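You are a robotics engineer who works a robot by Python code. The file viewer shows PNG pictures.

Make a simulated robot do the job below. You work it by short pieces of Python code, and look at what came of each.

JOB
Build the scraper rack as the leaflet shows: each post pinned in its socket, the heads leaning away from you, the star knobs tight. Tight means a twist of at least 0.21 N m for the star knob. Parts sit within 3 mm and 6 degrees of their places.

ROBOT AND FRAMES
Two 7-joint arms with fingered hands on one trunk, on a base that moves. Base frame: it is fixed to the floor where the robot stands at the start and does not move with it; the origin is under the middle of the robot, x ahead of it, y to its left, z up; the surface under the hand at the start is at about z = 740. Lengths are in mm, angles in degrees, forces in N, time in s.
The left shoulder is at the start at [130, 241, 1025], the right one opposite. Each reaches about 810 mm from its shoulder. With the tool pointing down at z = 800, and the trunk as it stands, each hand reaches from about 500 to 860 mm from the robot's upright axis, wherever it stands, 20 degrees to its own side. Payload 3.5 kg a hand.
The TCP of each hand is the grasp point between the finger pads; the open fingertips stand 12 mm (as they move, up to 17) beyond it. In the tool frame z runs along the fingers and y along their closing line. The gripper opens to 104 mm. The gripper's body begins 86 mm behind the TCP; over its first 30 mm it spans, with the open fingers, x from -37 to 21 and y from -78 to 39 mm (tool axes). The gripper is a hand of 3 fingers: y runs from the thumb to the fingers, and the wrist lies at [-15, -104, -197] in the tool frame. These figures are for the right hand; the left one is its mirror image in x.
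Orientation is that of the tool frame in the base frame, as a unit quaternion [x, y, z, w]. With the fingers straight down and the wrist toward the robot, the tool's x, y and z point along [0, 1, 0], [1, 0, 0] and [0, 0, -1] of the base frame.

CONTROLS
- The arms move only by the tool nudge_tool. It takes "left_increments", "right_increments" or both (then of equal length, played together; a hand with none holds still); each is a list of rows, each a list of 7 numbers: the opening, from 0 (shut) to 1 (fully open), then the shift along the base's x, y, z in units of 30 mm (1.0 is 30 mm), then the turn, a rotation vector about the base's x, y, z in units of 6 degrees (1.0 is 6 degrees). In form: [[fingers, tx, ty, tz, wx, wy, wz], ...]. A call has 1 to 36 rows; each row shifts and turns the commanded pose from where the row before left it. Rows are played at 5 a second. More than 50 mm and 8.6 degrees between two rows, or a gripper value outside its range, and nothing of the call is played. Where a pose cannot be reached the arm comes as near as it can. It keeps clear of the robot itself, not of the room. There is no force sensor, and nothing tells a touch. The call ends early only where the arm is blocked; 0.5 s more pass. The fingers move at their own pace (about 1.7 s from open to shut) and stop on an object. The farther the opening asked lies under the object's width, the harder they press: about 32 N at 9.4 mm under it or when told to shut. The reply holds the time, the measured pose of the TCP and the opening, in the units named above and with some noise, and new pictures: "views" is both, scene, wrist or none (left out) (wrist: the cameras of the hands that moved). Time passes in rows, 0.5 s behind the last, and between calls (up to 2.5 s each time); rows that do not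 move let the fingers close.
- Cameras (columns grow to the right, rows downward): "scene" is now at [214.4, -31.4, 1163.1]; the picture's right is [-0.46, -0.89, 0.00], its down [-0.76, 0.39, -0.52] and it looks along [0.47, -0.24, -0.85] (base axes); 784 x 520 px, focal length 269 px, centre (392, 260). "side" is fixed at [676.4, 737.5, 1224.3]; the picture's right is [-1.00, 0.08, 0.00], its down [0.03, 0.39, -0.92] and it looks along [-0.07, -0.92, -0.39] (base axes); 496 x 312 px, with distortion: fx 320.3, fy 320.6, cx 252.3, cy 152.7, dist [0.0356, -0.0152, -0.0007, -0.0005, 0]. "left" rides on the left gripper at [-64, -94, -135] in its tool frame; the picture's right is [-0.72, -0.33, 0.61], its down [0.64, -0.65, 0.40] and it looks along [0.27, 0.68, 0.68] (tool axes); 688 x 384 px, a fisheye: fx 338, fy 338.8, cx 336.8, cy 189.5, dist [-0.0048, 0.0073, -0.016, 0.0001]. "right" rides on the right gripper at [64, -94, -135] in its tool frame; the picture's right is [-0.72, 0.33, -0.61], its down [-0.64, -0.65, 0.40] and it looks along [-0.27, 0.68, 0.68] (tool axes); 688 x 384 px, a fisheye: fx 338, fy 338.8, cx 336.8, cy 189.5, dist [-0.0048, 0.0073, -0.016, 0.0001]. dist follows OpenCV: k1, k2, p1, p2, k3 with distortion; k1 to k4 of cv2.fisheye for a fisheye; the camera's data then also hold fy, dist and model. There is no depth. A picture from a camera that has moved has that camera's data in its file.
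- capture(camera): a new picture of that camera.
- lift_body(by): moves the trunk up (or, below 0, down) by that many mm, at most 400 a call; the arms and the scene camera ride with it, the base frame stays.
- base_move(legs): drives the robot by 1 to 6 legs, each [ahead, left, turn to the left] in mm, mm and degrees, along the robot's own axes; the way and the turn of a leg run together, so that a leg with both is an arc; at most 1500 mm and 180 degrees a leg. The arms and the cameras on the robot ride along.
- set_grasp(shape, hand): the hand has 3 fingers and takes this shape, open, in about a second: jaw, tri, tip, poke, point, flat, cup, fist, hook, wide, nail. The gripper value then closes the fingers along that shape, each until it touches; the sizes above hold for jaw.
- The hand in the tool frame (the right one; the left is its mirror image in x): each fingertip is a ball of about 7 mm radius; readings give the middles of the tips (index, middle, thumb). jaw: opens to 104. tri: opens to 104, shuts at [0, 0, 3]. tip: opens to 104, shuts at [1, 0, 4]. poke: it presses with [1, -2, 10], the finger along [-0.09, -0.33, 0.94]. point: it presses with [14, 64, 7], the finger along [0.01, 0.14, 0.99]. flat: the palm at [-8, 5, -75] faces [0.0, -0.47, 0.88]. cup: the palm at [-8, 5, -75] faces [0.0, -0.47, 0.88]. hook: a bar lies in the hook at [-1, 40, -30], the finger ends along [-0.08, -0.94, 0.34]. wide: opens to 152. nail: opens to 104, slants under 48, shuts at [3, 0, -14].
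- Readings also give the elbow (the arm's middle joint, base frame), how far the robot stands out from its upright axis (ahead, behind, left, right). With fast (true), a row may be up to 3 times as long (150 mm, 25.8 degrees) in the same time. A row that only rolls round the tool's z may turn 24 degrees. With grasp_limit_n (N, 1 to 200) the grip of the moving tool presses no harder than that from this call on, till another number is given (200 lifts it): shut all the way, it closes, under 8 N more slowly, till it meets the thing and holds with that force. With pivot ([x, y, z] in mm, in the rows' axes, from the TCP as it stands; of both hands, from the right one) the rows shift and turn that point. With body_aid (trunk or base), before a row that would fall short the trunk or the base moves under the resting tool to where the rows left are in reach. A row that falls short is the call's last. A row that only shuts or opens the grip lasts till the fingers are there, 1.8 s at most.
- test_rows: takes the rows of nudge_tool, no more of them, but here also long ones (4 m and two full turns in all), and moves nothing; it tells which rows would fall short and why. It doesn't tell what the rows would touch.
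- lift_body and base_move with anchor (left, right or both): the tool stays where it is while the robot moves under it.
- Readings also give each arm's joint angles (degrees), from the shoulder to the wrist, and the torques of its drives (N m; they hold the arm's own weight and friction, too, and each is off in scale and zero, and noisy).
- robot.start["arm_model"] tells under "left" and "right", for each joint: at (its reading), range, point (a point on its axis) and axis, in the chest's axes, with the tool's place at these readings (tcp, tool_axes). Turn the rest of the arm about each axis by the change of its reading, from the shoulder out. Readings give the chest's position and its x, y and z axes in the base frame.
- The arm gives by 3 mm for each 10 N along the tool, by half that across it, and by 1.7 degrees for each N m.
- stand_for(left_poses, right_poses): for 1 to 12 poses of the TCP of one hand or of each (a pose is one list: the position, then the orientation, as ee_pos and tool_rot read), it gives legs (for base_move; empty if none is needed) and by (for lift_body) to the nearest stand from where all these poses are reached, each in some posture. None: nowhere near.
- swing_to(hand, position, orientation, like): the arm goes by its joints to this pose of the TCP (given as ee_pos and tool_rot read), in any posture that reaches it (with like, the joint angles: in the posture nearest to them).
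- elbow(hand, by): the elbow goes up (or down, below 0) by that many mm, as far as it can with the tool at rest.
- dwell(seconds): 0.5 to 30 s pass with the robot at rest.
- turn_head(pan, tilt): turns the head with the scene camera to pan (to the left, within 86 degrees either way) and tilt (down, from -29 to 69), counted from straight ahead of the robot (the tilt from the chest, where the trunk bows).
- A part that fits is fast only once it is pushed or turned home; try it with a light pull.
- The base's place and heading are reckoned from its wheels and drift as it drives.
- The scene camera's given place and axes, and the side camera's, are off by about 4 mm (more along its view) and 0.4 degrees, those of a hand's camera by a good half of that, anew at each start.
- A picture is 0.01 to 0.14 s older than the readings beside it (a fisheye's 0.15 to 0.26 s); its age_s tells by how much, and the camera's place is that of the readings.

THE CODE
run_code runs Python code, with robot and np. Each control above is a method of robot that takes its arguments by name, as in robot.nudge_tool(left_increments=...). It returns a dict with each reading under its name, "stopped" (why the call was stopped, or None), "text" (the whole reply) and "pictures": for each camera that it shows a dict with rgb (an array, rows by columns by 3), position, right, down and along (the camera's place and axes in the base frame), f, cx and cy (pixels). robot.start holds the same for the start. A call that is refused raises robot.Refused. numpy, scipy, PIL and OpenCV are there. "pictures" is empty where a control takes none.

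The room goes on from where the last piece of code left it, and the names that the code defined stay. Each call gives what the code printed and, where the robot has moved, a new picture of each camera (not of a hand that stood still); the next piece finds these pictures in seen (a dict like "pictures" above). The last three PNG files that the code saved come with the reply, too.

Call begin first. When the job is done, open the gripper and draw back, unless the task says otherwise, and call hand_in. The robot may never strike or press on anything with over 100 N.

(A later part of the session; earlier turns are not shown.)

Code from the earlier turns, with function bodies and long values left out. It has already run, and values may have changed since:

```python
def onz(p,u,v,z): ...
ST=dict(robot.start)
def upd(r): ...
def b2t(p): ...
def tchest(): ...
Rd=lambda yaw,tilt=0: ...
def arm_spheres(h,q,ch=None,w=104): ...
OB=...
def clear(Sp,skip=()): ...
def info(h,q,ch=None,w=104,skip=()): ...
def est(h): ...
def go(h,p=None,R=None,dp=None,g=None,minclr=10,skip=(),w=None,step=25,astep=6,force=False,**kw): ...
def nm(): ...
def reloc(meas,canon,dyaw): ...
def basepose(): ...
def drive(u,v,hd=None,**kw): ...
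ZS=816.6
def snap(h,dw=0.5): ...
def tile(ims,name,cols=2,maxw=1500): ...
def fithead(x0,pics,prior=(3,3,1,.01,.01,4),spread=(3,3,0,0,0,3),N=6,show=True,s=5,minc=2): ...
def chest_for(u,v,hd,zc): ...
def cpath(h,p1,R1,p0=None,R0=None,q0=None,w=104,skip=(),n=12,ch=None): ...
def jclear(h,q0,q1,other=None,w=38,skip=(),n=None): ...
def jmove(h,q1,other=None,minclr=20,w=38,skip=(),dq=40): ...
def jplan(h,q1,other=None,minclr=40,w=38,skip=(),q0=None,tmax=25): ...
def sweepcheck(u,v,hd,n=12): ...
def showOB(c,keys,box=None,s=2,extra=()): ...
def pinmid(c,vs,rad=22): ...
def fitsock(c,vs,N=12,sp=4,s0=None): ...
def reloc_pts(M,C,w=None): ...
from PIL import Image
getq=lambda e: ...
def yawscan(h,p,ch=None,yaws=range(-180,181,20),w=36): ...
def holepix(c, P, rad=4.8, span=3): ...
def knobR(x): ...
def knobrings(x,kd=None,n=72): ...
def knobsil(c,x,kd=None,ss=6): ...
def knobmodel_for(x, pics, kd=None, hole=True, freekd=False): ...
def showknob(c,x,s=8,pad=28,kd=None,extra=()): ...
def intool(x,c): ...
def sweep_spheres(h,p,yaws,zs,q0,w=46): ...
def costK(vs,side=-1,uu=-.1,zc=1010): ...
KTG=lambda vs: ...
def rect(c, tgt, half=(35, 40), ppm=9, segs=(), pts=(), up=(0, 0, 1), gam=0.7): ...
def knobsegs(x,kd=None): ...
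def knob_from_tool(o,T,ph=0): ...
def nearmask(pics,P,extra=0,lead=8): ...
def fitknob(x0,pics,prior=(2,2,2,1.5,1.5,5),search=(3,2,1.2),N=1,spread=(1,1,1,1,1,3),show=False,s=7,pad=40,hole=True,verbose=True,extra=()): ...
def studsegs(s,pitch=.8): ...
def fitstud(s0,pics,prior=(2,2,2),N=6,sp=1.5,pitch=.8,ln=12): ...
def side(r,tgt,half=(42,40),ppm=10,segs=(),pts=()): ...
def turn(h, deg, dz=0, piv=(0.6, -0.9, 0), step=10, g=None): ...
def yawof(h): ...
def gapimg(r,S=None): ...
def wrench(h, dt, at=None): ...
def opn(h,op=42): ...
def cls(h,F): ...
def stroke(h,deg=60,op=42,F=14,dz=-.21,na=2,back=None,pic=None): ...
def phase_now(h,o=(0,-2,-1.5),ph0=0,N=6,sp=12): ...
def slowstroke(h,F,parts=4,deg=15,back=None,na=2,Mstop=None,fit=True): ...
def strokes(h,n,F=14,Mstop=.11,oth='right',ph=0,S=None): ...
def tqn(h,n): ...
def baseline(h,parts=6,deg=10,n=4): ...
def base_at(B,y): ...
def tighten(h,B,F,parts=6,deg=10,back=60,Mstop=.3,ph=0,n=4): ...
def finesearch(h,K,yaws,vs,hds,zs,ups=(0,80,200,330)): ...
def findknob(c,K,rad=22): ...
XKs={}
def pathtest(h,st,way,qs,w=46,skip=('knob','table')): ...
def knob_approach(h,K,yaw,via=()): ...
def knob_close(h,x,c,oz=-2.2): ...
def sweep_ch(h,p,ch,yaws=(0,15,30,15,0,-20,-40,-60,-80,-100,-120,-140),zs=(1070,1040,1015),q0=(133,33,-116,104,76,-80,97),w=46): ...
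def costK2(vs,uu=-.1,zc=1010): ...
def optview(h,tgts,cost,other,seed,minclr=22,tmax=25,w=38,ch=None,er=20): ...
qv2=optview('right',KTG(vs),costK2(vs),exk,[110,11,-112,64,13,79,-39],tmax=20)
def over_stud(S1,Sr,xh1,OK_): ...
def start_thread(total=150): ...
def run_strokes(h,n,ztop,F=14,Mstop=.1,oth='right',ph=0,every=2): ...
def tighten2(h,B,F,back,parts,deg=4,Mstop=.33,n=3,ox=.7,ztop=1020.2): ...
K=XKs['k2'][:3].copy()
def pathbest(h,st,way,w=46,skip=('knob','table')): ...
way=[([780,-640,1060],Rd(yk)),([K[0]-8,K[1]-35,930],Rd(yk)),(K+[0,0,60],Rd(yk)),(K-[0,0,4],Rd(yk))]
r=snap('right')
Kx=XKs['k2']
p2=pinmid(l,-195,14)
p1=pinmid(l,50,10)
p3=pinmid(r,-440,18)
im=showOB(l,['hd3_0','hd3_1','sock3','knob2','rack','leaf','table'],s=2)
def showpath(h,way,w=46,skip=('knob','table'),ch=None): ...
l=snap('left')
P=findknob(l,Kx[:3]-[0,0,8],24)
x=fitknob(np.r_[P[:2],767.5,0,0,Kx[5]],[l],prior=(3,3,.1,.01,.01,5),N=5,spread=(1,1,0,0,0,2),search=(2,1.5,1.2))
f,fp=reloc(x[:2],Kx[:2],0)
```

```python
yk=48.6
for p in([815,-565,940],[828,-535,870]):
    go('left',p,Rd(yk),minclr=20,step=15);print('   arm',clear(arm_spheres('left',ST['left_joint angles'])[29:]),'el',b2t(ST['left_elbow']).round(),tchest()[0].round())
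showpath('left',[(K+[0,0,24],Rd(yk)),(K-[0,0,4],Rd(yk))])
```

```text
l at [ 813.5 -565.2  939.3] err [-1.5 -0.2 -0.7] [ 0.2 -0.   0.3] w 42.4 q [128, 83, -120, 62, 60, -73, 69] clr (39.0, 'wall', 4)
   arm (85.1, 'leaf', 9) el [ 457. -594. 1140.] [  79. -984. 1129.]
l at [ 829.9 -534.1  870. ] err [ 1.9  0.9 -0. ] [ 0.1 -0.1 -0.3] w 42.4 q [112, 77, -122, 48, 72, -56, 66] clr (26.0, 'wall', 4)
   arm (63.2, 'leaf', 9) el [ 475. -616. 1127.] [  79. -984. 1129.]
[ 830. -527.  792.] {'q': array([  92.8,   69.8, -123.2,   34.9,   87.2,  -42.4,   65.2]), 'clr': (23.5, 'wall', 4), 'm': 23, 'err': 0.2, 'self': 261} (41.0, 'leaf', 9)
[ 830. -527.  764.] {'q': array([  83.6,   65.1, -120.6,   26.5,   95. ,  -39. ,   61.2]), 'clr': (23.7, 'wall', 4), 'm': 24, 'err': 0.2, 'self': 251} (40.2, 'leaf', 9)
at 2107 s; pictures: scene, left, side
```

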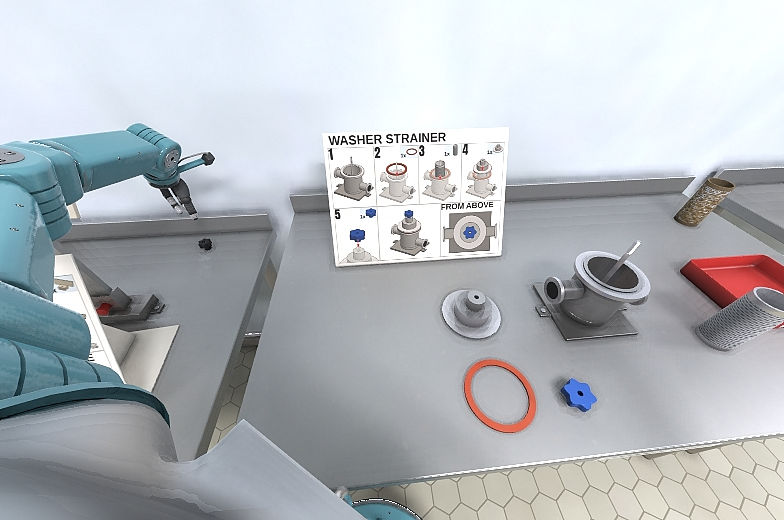

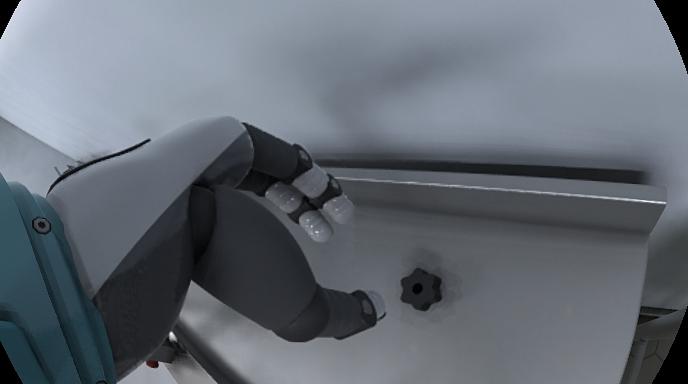

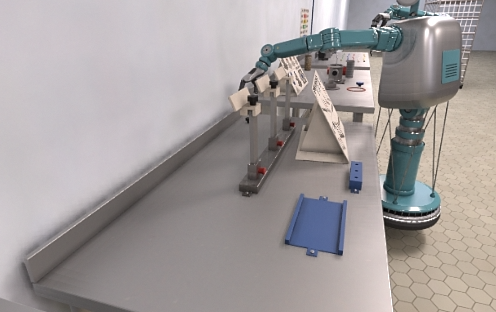

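```python
l=snap('left');print([onz(l,*u,740).round() for u in((420,211),(560,226))])
Kx2=Kx.copy();Kx2[5]=18.6
x,c=knob_approach('left',Kx2,yk);print(clear(arm_spheres('left',ST['left_joint angles'])[29:]),tchest()[0].round())
```

```text
[array([ 901., -495.,  740.]), array([ 901., -624.,  740.])]
l width 45.7 tips [[-9.7, 30.3, 4.0], [8.6, 29.9, 4.5], [-0.5, -30.7, 2.0]] None
l at [ 830.4 -527.8  838. ] err [ 0.6 -0.8  0.5] [-0.3 -0.  -0.3] w 45.8 q [104, 75, -122, 42, 78, -50, 65] clr (23.6, 'wall', 4)
knob [ 829.27 -528.11  768.52    0.      0.     18.96] [577, 575, 574, 572, 569]
l at [ 827.  -527.   793.6] err [-2.2  1.1  1.1] [-0.   0.2  0.1] w 45.8 q [93, 71, -121, 37, 84, -44, 66] clr (15.0, 'knob2', 0)
knob [ 829.16 -527.56  768.55    0.      0.     18.96] [535, 535, 535, 535]
[-1.44  1.23 25.19] -0.2375993264116687
l at [ 829.8 -526.2  787.3] w 45.8 tq [7.84, 2.91, 2.2, -2.48, -0.4, 0.34, 0.11]
l at [ 830.2 -526.8  765.6] w 45.8 tq [8.38, 5.29, 1.19, -2.4, -0.38, 0.4, 0.11]
knob [ 829.57 -527.58  768.15    0.     -0.     18.93] [384, 383, 383, 383]
(array([-0.04, -1.09, -2.21]), array([-0.13,  0.15]), np.float64(-0.20016548672805357)) [[ -9.7  30.3   4. ]
 [  8.6  29.9   4.5]
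 [ -0.5 -30.7   2. ]]
(40.2, 'leaf', 9) [  79. -984. 1129.]
at 2114 s; pictures: scene, left, side, p0176.png
```

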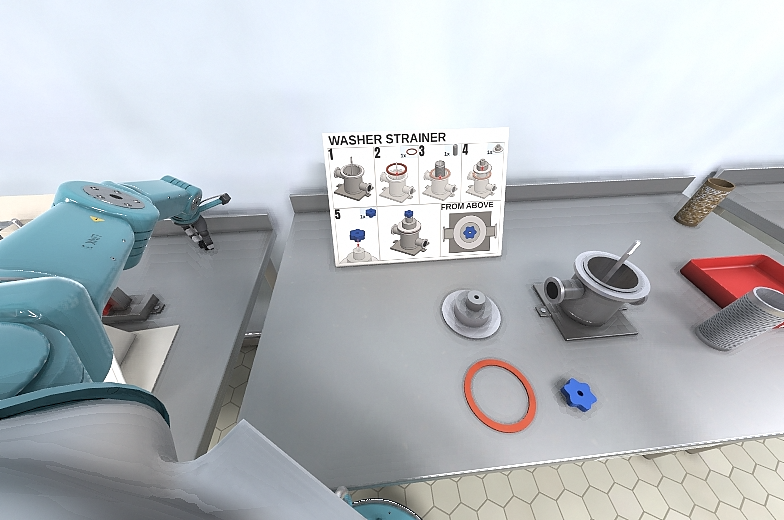

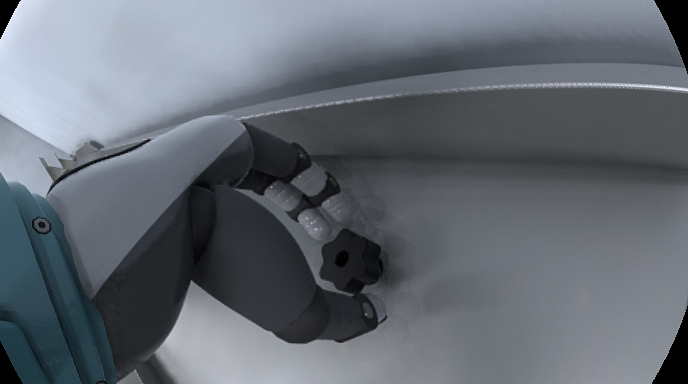

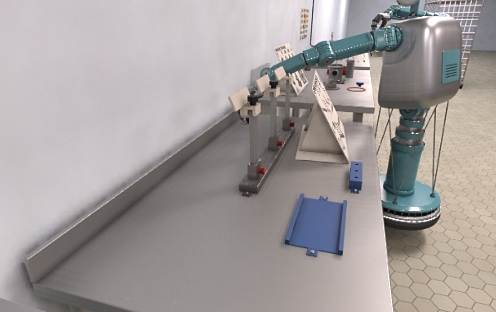

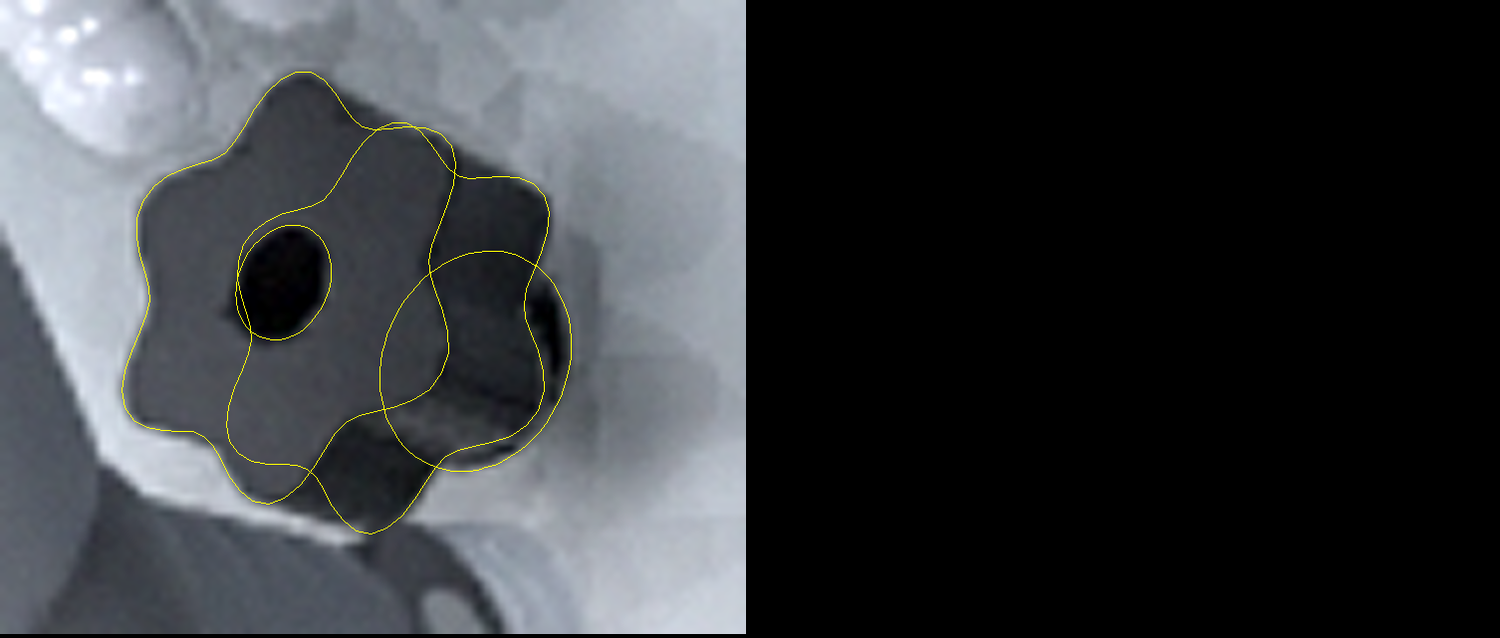

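```python
IT=knob_close('left',x,c)
```

```text
l at [ 829.9 -526.   765.7] w 45.8 tq [8.21, 5.0, 1.86, -2.97, -0.3, 0.3, 0.09]
l width 37.2 tips [[-8.7, 26.3, 4.2], [8.6, 25.9, 3.9], [1.2, -26.4, 3.0]] None
l width 26.6 tips [[-7.6, 18.8, 4.3], [9.0, 19.1, 3.6], [-1.3, -19.3, 3.4]] None
knob [ 829.95 -525.91  767.96   -0.2    -0.7    17.24] [297, 296, 164]
(array([ 1.58, -0.32, -2.37]), array([-0.75,  0.43]), np.float64(1.484506803723491)) [[ -7.6  18.8   4.3]
 [  9.   19.1   3.6]
 [ -0.1 -19.8   3.6]] 25.2
l at [ 830.7 -526.2  788.8] w 25.1 tq [8.2, 2.77, 2.59, -2.66, -0.33, 0.2, 0.01]
knob [ 829.65 -526.49  790.64    0.31   -0.75   17.39] [379, 379, 371]
(array([ 1.59, -0.41, -2.22]), array([-0.53,  0.89]), np.float64(1.3233438178251618)) [[ -7.6  18.8   4.3]
 [  9.   19.1   3.6]
 [ -0.1 -19.8   3.6]] 25.1
at 2120 s; pictures: scene, left, side, p0177.png
```

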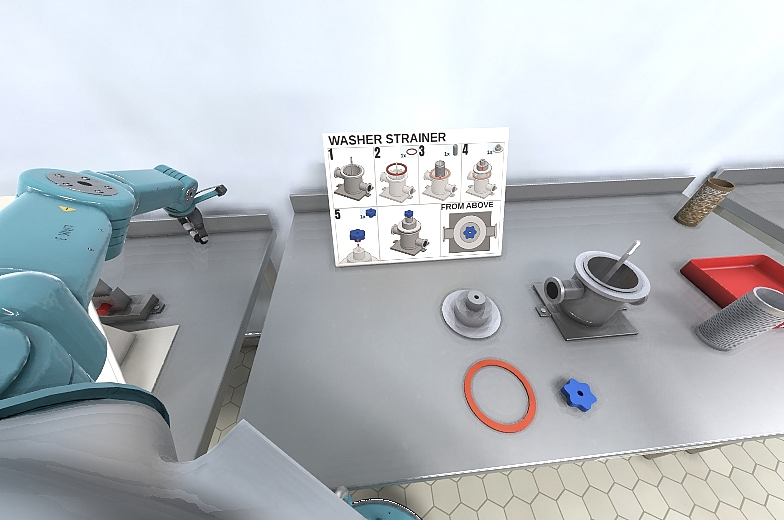

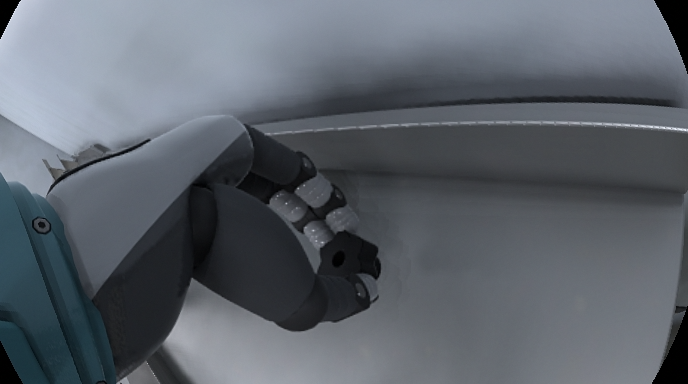

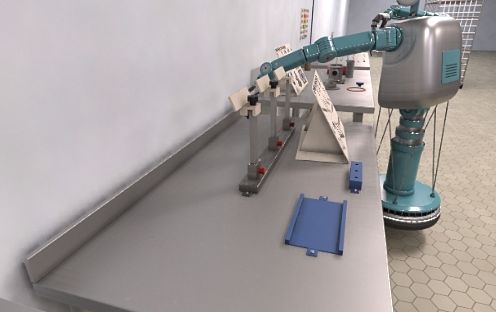

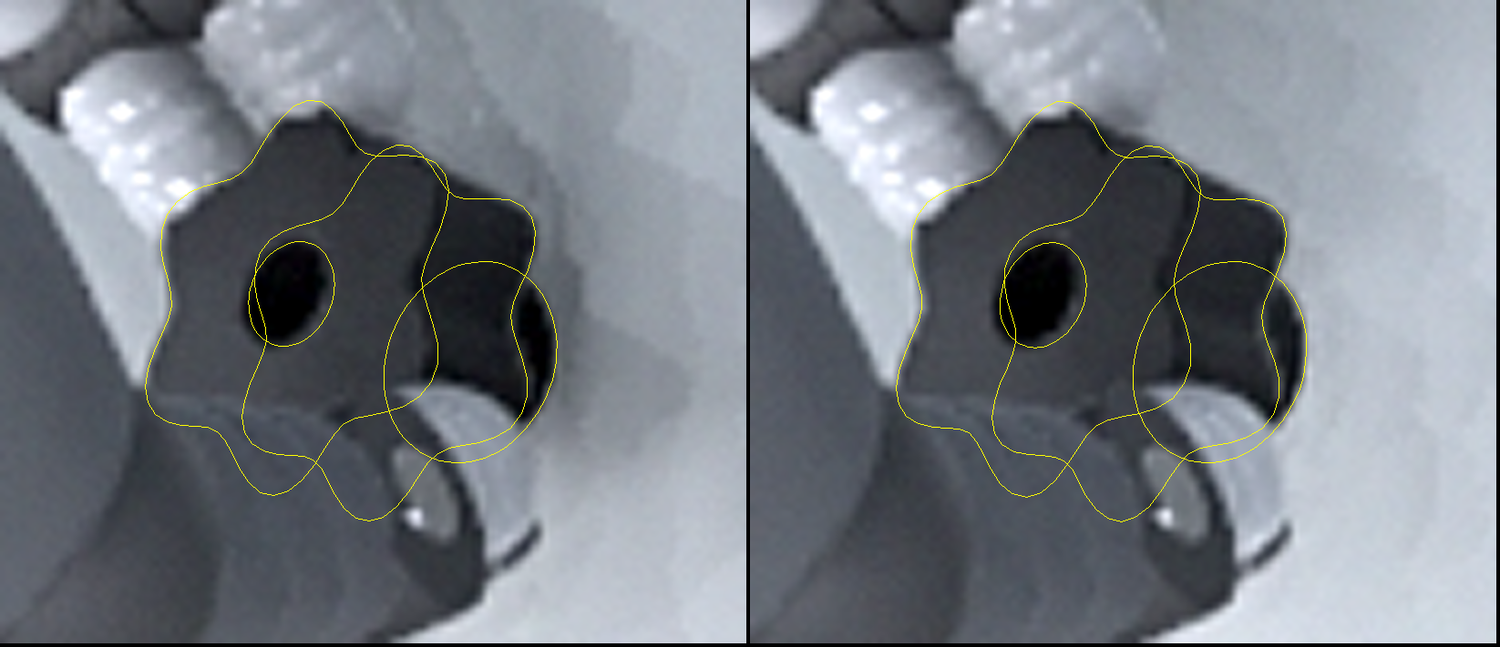

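```python
del OB['knob2']
go('left',[826,-535,870],Rd(yk),minclr=15,step=12)
go('left',[810,-565,945],Rd(yk),minclr=20,step=15)
go('left',[765,-640,1090],Rd(yk),minclr=25,step=20)
go('left',[660,-790,1135],Rd(20),minclr=40,step=20,astep=4)
vs=-416.5
for st in((12,-355,-22,1135),(12,-330,-26,1135)):
    ch=chest_for(*st);ex=sweep_ch('left',[616,vs],ch)
    q_=optview('right',KTG(vs),costK2(vs),ex,qv2,tmax=15,ch=ch,minclr=28)
print(sweepcheck(5,-355,-22,n=30))
```

```text
l at [ 825.4 -534.8  870.2] err [-0.6  0.2  0.2] [-0.   0.2  0.1] w 24.5 q [109, 79, -116, 50, 69, -58, 67] clr (25.9, 'wall', 4)
l at [ 812.  -564.4  945.6] err [2.  0.6 0.6] [0.1 0.1 0.2] w 24.5 q [120, 84, -108, 63, 58, -75, 67] clr (32.7, 'wall', 4)
l at [ 763.  -638.9 1087.7] err [-2.   1.1 -2.3] [ 0.  -0.1  0.1] w 24.5 q [132, 82, -95, 79, 51, -105, 68] clr (48.6, 'wall', 4)
l at [ 660.5 -791.9 1136.2] err [ 0.5 -1.9  1.2] [ 0.  -0.3  0.1] w 25.2 q [136, 79, -88, 110, 68, -116, 71] clr (100.8, 'wall', 4)
err 0.2 margin 9 clear (57.4, 'leaf', 1544)
(np.float64(60.90484371902861), array([ 578., -572., 1026.]), array([ 90., 258.]), 28.1, np.float64(28.4)) q=[110, 9, -115, 65, 13, 73, -50] m=32 hand=(28.1, 'leaf', 22) arm=(56.4, 'leaf', 14) self=107 el=[ 279. -745. 1162.]
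err 0.2 margin 12 clear (57.4, 'leaf', 1544)
(np.float64(65.00524774184959), array([ 573., -573., 1030.]), array([ 90., 248.]), 28.1, np.float64(30.2)) q=[108, 6, -112, 61, 10, 76, -49] m=29 hand=(28.1, 'leaf', 0) arm=(57.6, 'leaf', 14) self=101 el=[ 259. -725. 1153.]
{'left': (95.2, 'hd2_1', 7), 'right': (219.6, 'partsR', 14), 'trunk': 49.0}
at 2129 s; pictures: scene, left, side
```

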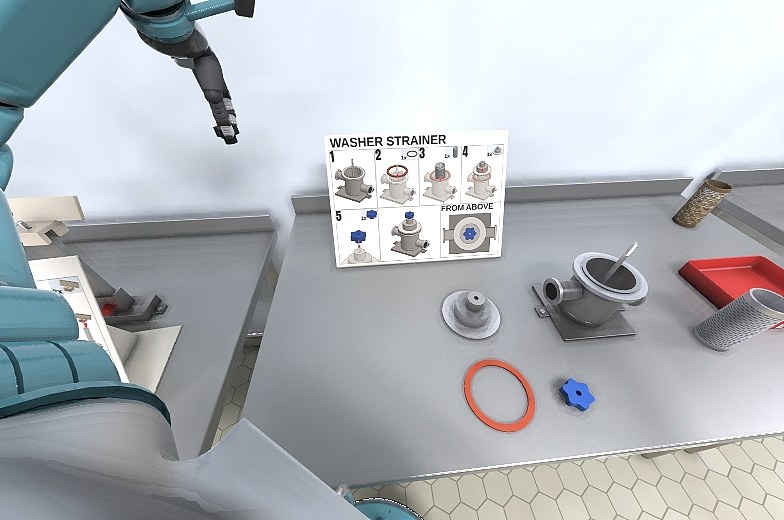

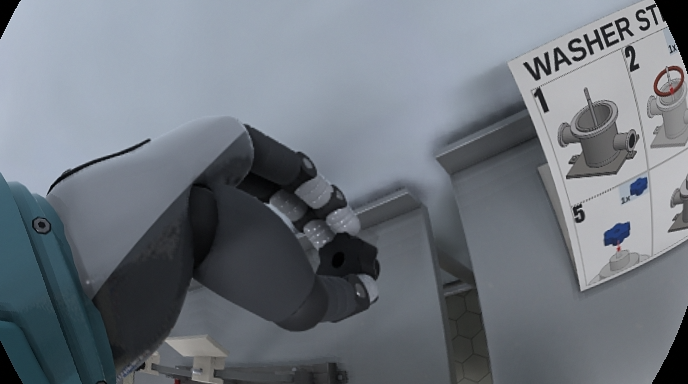

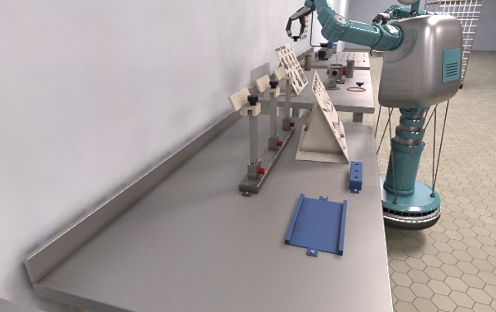

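```python
go('left',[640,-860,1130],Rd(0),minclr=40,step=20,astep=4)
print(sweepcheck(4,-355,-23,n=30))
drive(4,-355,-23)
print(est('left')[0])
go('left',[600,vs+96,1110],Rd(0),minclr=30,step=20,astep=4)
l=snap('left');m3=pinmid(l,vs,34);m3=pinmid(l,m3[1],22);print(m3)
s3,im3=fitsock(l,vs,sp=2,s0=[m3[0]+25.3,m3[1],ZS]);m2=pinmid(l,m3[1]+245.5,16);print(s3,m2)
tile([im3,l['rgb']],nm())
```

```text
l at [ 639.4 -858.9 1129.6] err [-0.6  1.1 -0.4] [ 0.1  0.2 -0.3] w 25.2 q [133, 76, -85, 114, 76, -107, 64] clr (129.9, 'leafR', 0)
{'left': (88.9, 'hd3_1', 7), 'right': (219.6, 'partsR', 14), 'trunk': 48.8}
l p [ 589.1 -139.7 1130.1] z [-0.004, 0.002, -1.0] y [0.98, 0.199, -0.003] w 23.9 q [133, 76, -85, 114, 76, -107, 64] el [ 371.   68. 1181.]
r p [ 313.6 -723.3 1143.3] z [0.254, 0.483, -0.838] y [0.29, 0.789, 0.542] w 36.8 q [135, 70, -110, 98, -14, 69, 107] el [ -26. -894. 1195.]
base [  -1. -346.] -23.9 chest [  63. -372. 1134.] t 2134.6
[ 588.83 -139.39 1129.66]
l at [ 601.3 -318.  1110.7] err [1.3 2.5 0.7] [-0.1 -0.3  0.1] w 23.9 q [126, 50, -87, 107, 74, -99, 76] clr (82.4, 'hd3_1', 0)
[ 588.84 -401.62  789.3 ]
[(256, [-2.6, 15.3, 0.1]), (256, [-2.6, 15.3, 0.1]), (256, [-2.6, 15.3, 0.1]), (256, [-2.6, 15.3, 0.1]), (256, [-2.6, 15.3, 0.1])]
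[ 612.43 -401.16  816.68] [ 594.12 -157.47  789.3 ]
at 2138 s; pictures: scene, right, left, side, p0178.png
```

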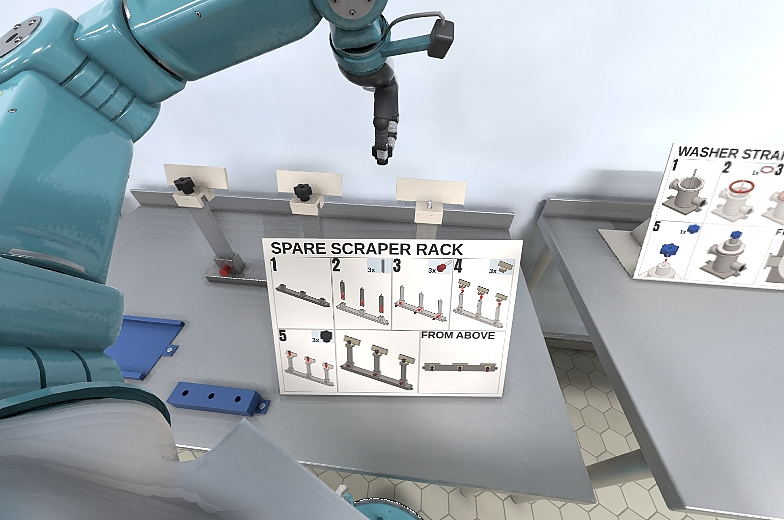

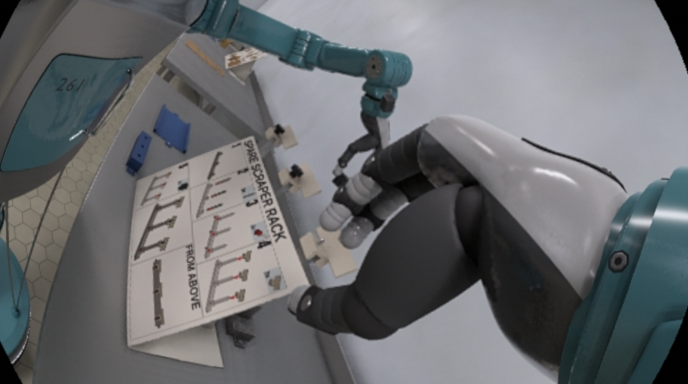

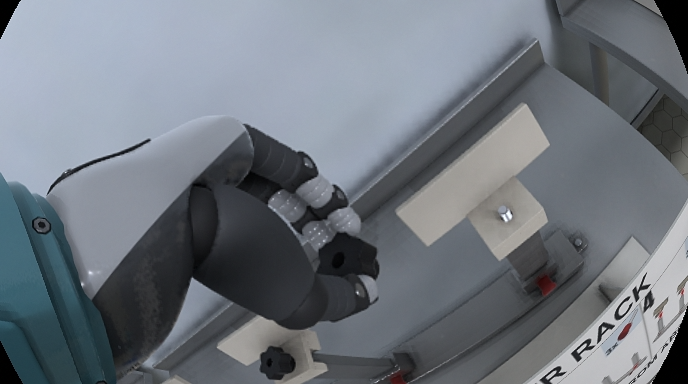

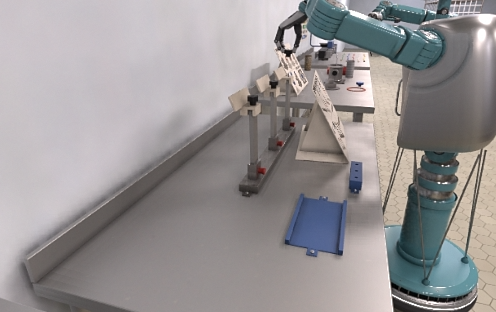

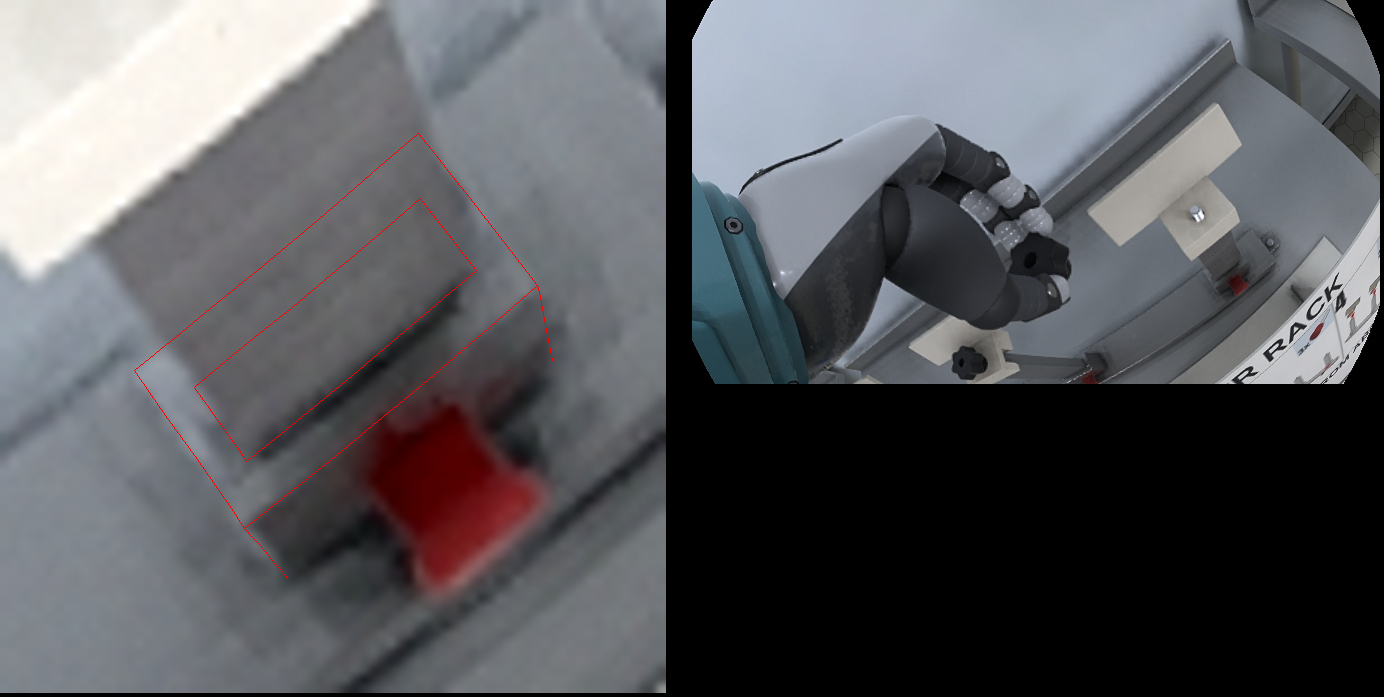

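```python
xk=fitknob([617,-171+15.3,1020.5,0,1.5,40],[l],prior=(4,4,.1,.1,.1,10),N=8,spread=(2,2,0,0,0,8))
f,fp=reloc_pts([[(s3[0]+m3[0]+25.15)/2,s3[1]],xk[:2]],[[615,-416.5],[619,-171.3]],[3,1]);print(basepose())
l=fp(l)
xh=fithead([617,vs,995,0,4,0],[l],prior=(4,4,1,1,2,2),N=6,spread=(2,2,0,0,0,1),show=False)
r=snap('right');im=showOB(r,['leaf','hd2_0','hd2_1','hd3_0','hd3_1','kn1','kn2'],box=(60,100,460,384),s=3);Image.fromarray(np.array(im)).save(nm())
exk=sweep_ch('left',[616,vs],tchest(),q0=ST['left_joint angles'])
qv3=optview('right',KTG(vs),costK2(vs),exk,[110,9,-115,65,13,73,-50],tmax=15,minclr=28)
qpre=optview('right',KTG(vs),costK2(vs),exk,qv3,minclr=50,tmax=8)
oth=arm_spheres('left',ST['left_joint angles'],w=30)
W=jplan('right',qpre,oth,minclr=40);print([np.round(w).astype(int).tolist() for w in W]);print(jclear('right',qpre,qv3,oth))
```

```text
knob [ 618.93 -154.75 1020.52    0.02    1.45   38.13] [734, 726, 726, 726, 726]
shift [-1.36 15.64] yaw -0.4 res [[-0.0, -0.3], [0.0, 0.9]]
(np.float64(0.324953788772587), np.float64(-365.2577711166783), np.float64(-23.509715396480313))
[1399, 1399, 1399, 1399, 1398, 531]
fit [ 615.8  -417.39  996.28   -0.17    6.27   -1.02] sd [0.07 0.05 0.12 0.15 0.14 0.1 ] n 230 med 0.27
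err 0.2 margin 3 clear (57.4, 'leaf', 1544)
(np.float64(64.39366235591687), array([ 574., -589., 1026.]), array([103., 198.]), 28.3, np.float64(30.1)) q=[108, 7, -118, 62, 23, 74, -61] m=29 hand=(28.3, 'leaf', 22) arm=(60.5, 'leaf', 14) self=103 el=[ 261. -747. 1155.]
(np.float64(81.31026394721974), array([ 563., -650., 1037.]), array([ 62., 205.]), 50.3, np.float64(54.4)) q=[111, 13, -122, 61, 16, 87, -67] m=25 hand=(50.3, 'leaf', 20) arm=(123.4, 'leaf', 14) self=118 el=[ 244. -776. 1166.]
direct (50.3, 'leaf', 20)
[[111, 13, -122, 61, 16, 87, -67]]
(28.3, 'leaf', 22)
at 2138 s; pictures: scene, side, p0179.png
```

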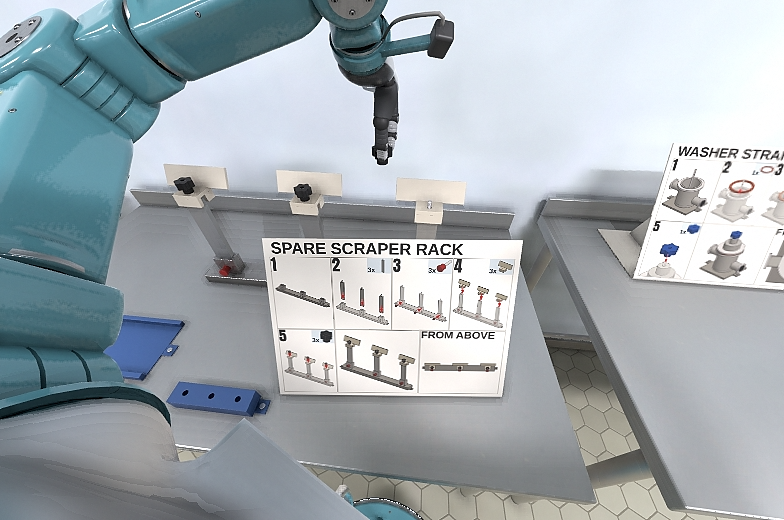

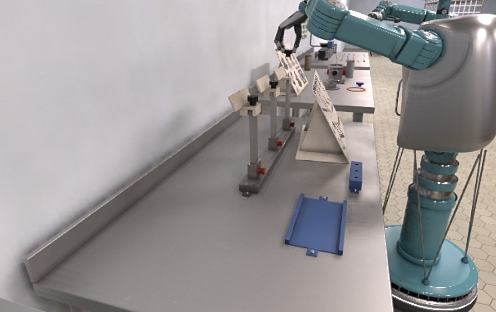

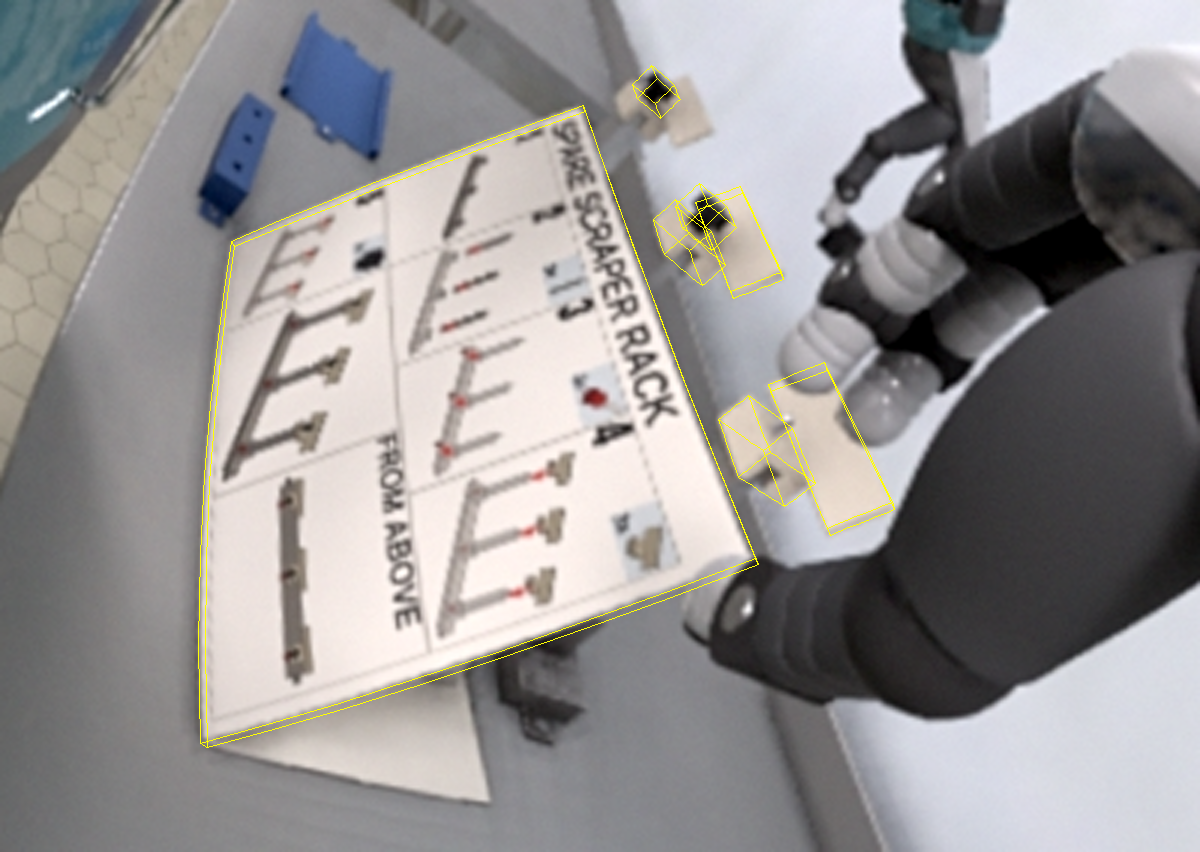

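```python
drive(17,-362)
upd(robot.elbow(hand='left',by=45));print(np.round(ST['left_joint angles']),ST['left_gripper_width'])
go('left',[600,vs+96,1110],Rd(0),minclr=30,step=20,astep=4)
l=snap('left');xh2=fithead(xh,[l],prior=(4,4,.3,.5,.5,.5),N=6,spread=(2,2,0,0,0,0),show=False)
f,fp=reloc(xh2[:2],xh[:2],0);print(xh2[:3]-xh[:3],basepose())
exk=sweep_ch('left',[616,vs],tchest(),q0=ST['left_joint angles'])
qv3=optview('right',KTG(vs),costK2(vs),exk,qv3,tmax=12,minclr=28)
qpre=optview('right',KTG(vs),costK2(vs),exk,qpre,minclr=50,tmax=6)
oth=arm_spheres('left',ST['left_joint angles'],w=30)
W=jplan('right',qpre,oth,minclr=40);print([np.round(w).astype(int).tolist() for w in W]);print(jclear('right',qpre,qv3,oth))
```

```text
l p [ 618.  -330.9 1110.9] z [-0.001, -0.002, -1.0] y [1.0, 0.009, -0.001] w 23.9 q [126, 50, -87, 107, 75, -99, 76] el [ 460.  -56. 1218.]
r p [ 334.6 -736.4 1145. ] z [0.249, 0.482, -0.84] y [0.285, 0.793, 0.539] w 36.8 q [135, 70, -110, 98, -14, 69, 107] el [  -3. -912. 1196.]
base [  17. -359.] -23.6 chest [  81. -388. 1134.] t 2139.4
[ 142.   49. -108.  107.   83.  -88.   78.] 23.9
l at [ 600.  -320.2 1109.5] err [-0.   0.3 -0.5] [-0.2  0.1  0.1] w 23.9 q [143, 52, -108, 112, 83, -90, 80] clr (74.1, 'hd3_1', 0)
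[1452, 1452, 1452, 1452, 1452, 1238]
fit [ 615.56 -417.64  995.87   -0.59    6.32   -1.3 ] sd [0.07 0.05 0.11 0.13 0.13 0.09] n 229 med 0.24
[-0.24 -0.25 -0.41] (np.float64(17.114449766471346), np.float64(-359.06999208962964), np.float64(-23.609715396480315))
err 0.2 margin 10 clear (57.4, 'leaf', 1544)
(np.float64(63.80205524942734), array([ 576., -583., 1029.]), array([ 93., 196.]), 28.0, np.float64(33.2)) q=[109, 9, -116, 68, 19, 72, -62] m=31 hand=(28.0, 'leaf', 22) arm=(58.0, 'leaf', 14) self=110 el=[ 270. -758. 1157.]
(np.float64(79.70746426822241), array([ 566., -660., 1028.]), array([ 71., 252.]), 50.1, np.float64(54.0)) q=[111, 14, -122, 61, 16, 91, -54] m=24 hand=(50.1, 'leaf', 19) arm=(131.9, 'leaf', 14) self=121 el=[ 256. -779. 1168.]
direct (50.1, 'leaf', 19)
[[111, 14, -122, 61, 16, 91, -54]]
(28.0, 'leaf', 22)
at 2142 s; pictures: scene, right, left, side
```

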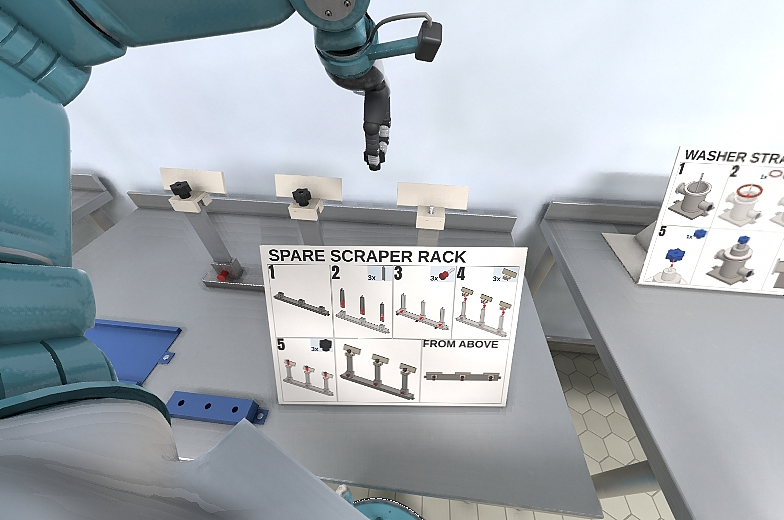

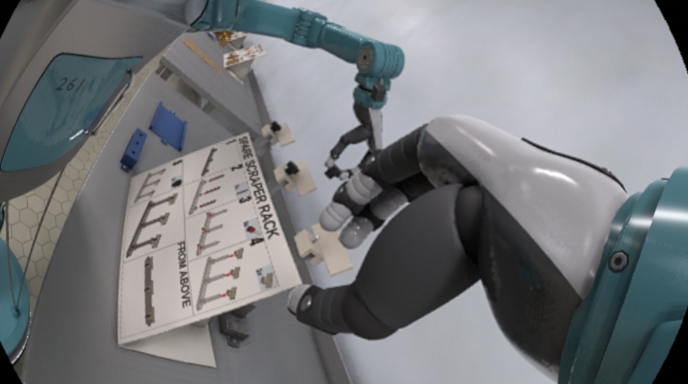

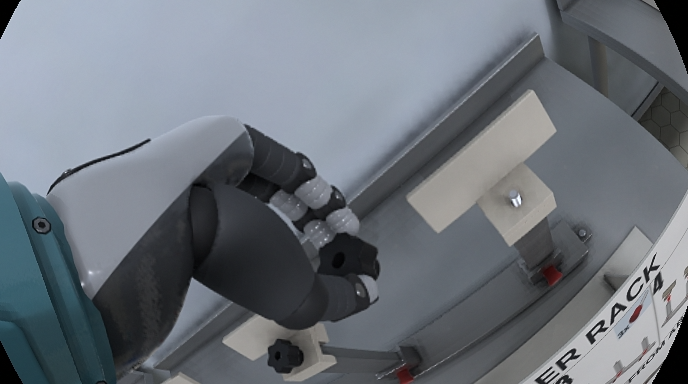

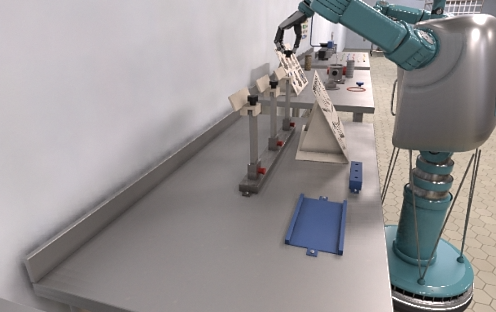

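```python
for w in W: jmove('right',w,other=oth,minclr=30)
jmove('right',qv3,other=oth,minclr=20)
print(info('right',ST['right_joint angles'],w=38))
go('left',[610,vs+40,1075],Rd(20),minclr=20,step=15,astep=4)
l=snap('left');r=snap('right')
x0=knob_from_tool([1.5,-.4,-2],l['T'],1.5)
x=fitknob(x0,[l,r],prior=(2,2,2,3,3,5),N=6);print(intool(x,l))
xl=fitknob(x0,[l],prior=(1,1,.1,.1,.1,3),N=3);xr=fitknob(x0,[r],prior=(2,.1,2,3,3,3),N=6,spread=(1.5,0,1,1,1,2));print(intool(xl,l),intool(xr,l))
Sl=fitstud([615.5,vs,1011],[l],prior=(2,2,.1),N=10);Sr=fitstud([Sl[0],Sl[1],1011],[r],prior=(2,.1,1.5),N=10)
tile([showknob(l,xl,s=7,pad=40),rect(r,xr[:3]-[0,0,13],(28,24),13,segs=knobsegs(xr)),rect(l,Sl,(20,20),16,segs=studsegs(Sl),up=(1,0,0)),rect(r,Sr,(20,20),16,segs=studsegs(Sr))],nm())
```

```text
jpath (50.1, 'leaf', 19)
r at [ 478.2 -508.4 1067.3] q [111, 14, -122, 61, 16, 91, -54]
jpath (34.0, 'leaf', 22)
r at [ 501.7 -423.7 1075.2] q [108, 10, -115, 67, 18, 72, -61]
q=[108, 10, -115, 67, 18, 72, -61] m=32 hand=(34.1, 'leaf', 22) arm=(61.6, 'leaf', 14) self=111 el=[ 269. -757. 1161.]
l at [ 608.7 -377.6 1075.5] err [-1.3 -1.1  0.5] [-0.  -0.  -0.3] w 26.5 q [137, 35, -109, 102, 83, -96, 104] clr (43.2, 'hd3_1', 0)
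knob [ 607.9  -374.99 1077.25   -0.06    1.5   107.07] [963, 956, 947, 947, 915]
(array([ 2.95,  0.03, -1.88]), array([ 0.49, -1.46]), np.float64(2.548450969329167))
knob [ 608.34 -375.49 1077.37    0.04   -0.04  109.06] [346, 343, 285]
knob [ 607.9  -376.45 1077.07    0.54    2.36  104.03] [623, 610, 606, 606, 606]
(array([ 2.34,  0.27, -2.  ]), array([0.06, 0.02]), np.float64(0.551486576148406)) (array([ 1.59, -0.47, -1.69]), array([ 1.34, -2.07]), np.float64(5.603050883321082))
stud [(75, [615.8, -417.5, 1009.3]), (74, [615.2, -417.9, 1011.0]), (74, [615.3, -417.8, 1010.7]), (74, [615.8, -417.4, 1009.2])]
stud [(88, [614.8, -415.0, 1010.1]), (88, [614.7, -415.5, 1010.1]), (81, [616.5, -415.2, 1010.0]), (80, [616.1, -416.7, 1010.3])]
at 2152 s; pictures: scene, right, left, side, p0180.png
```

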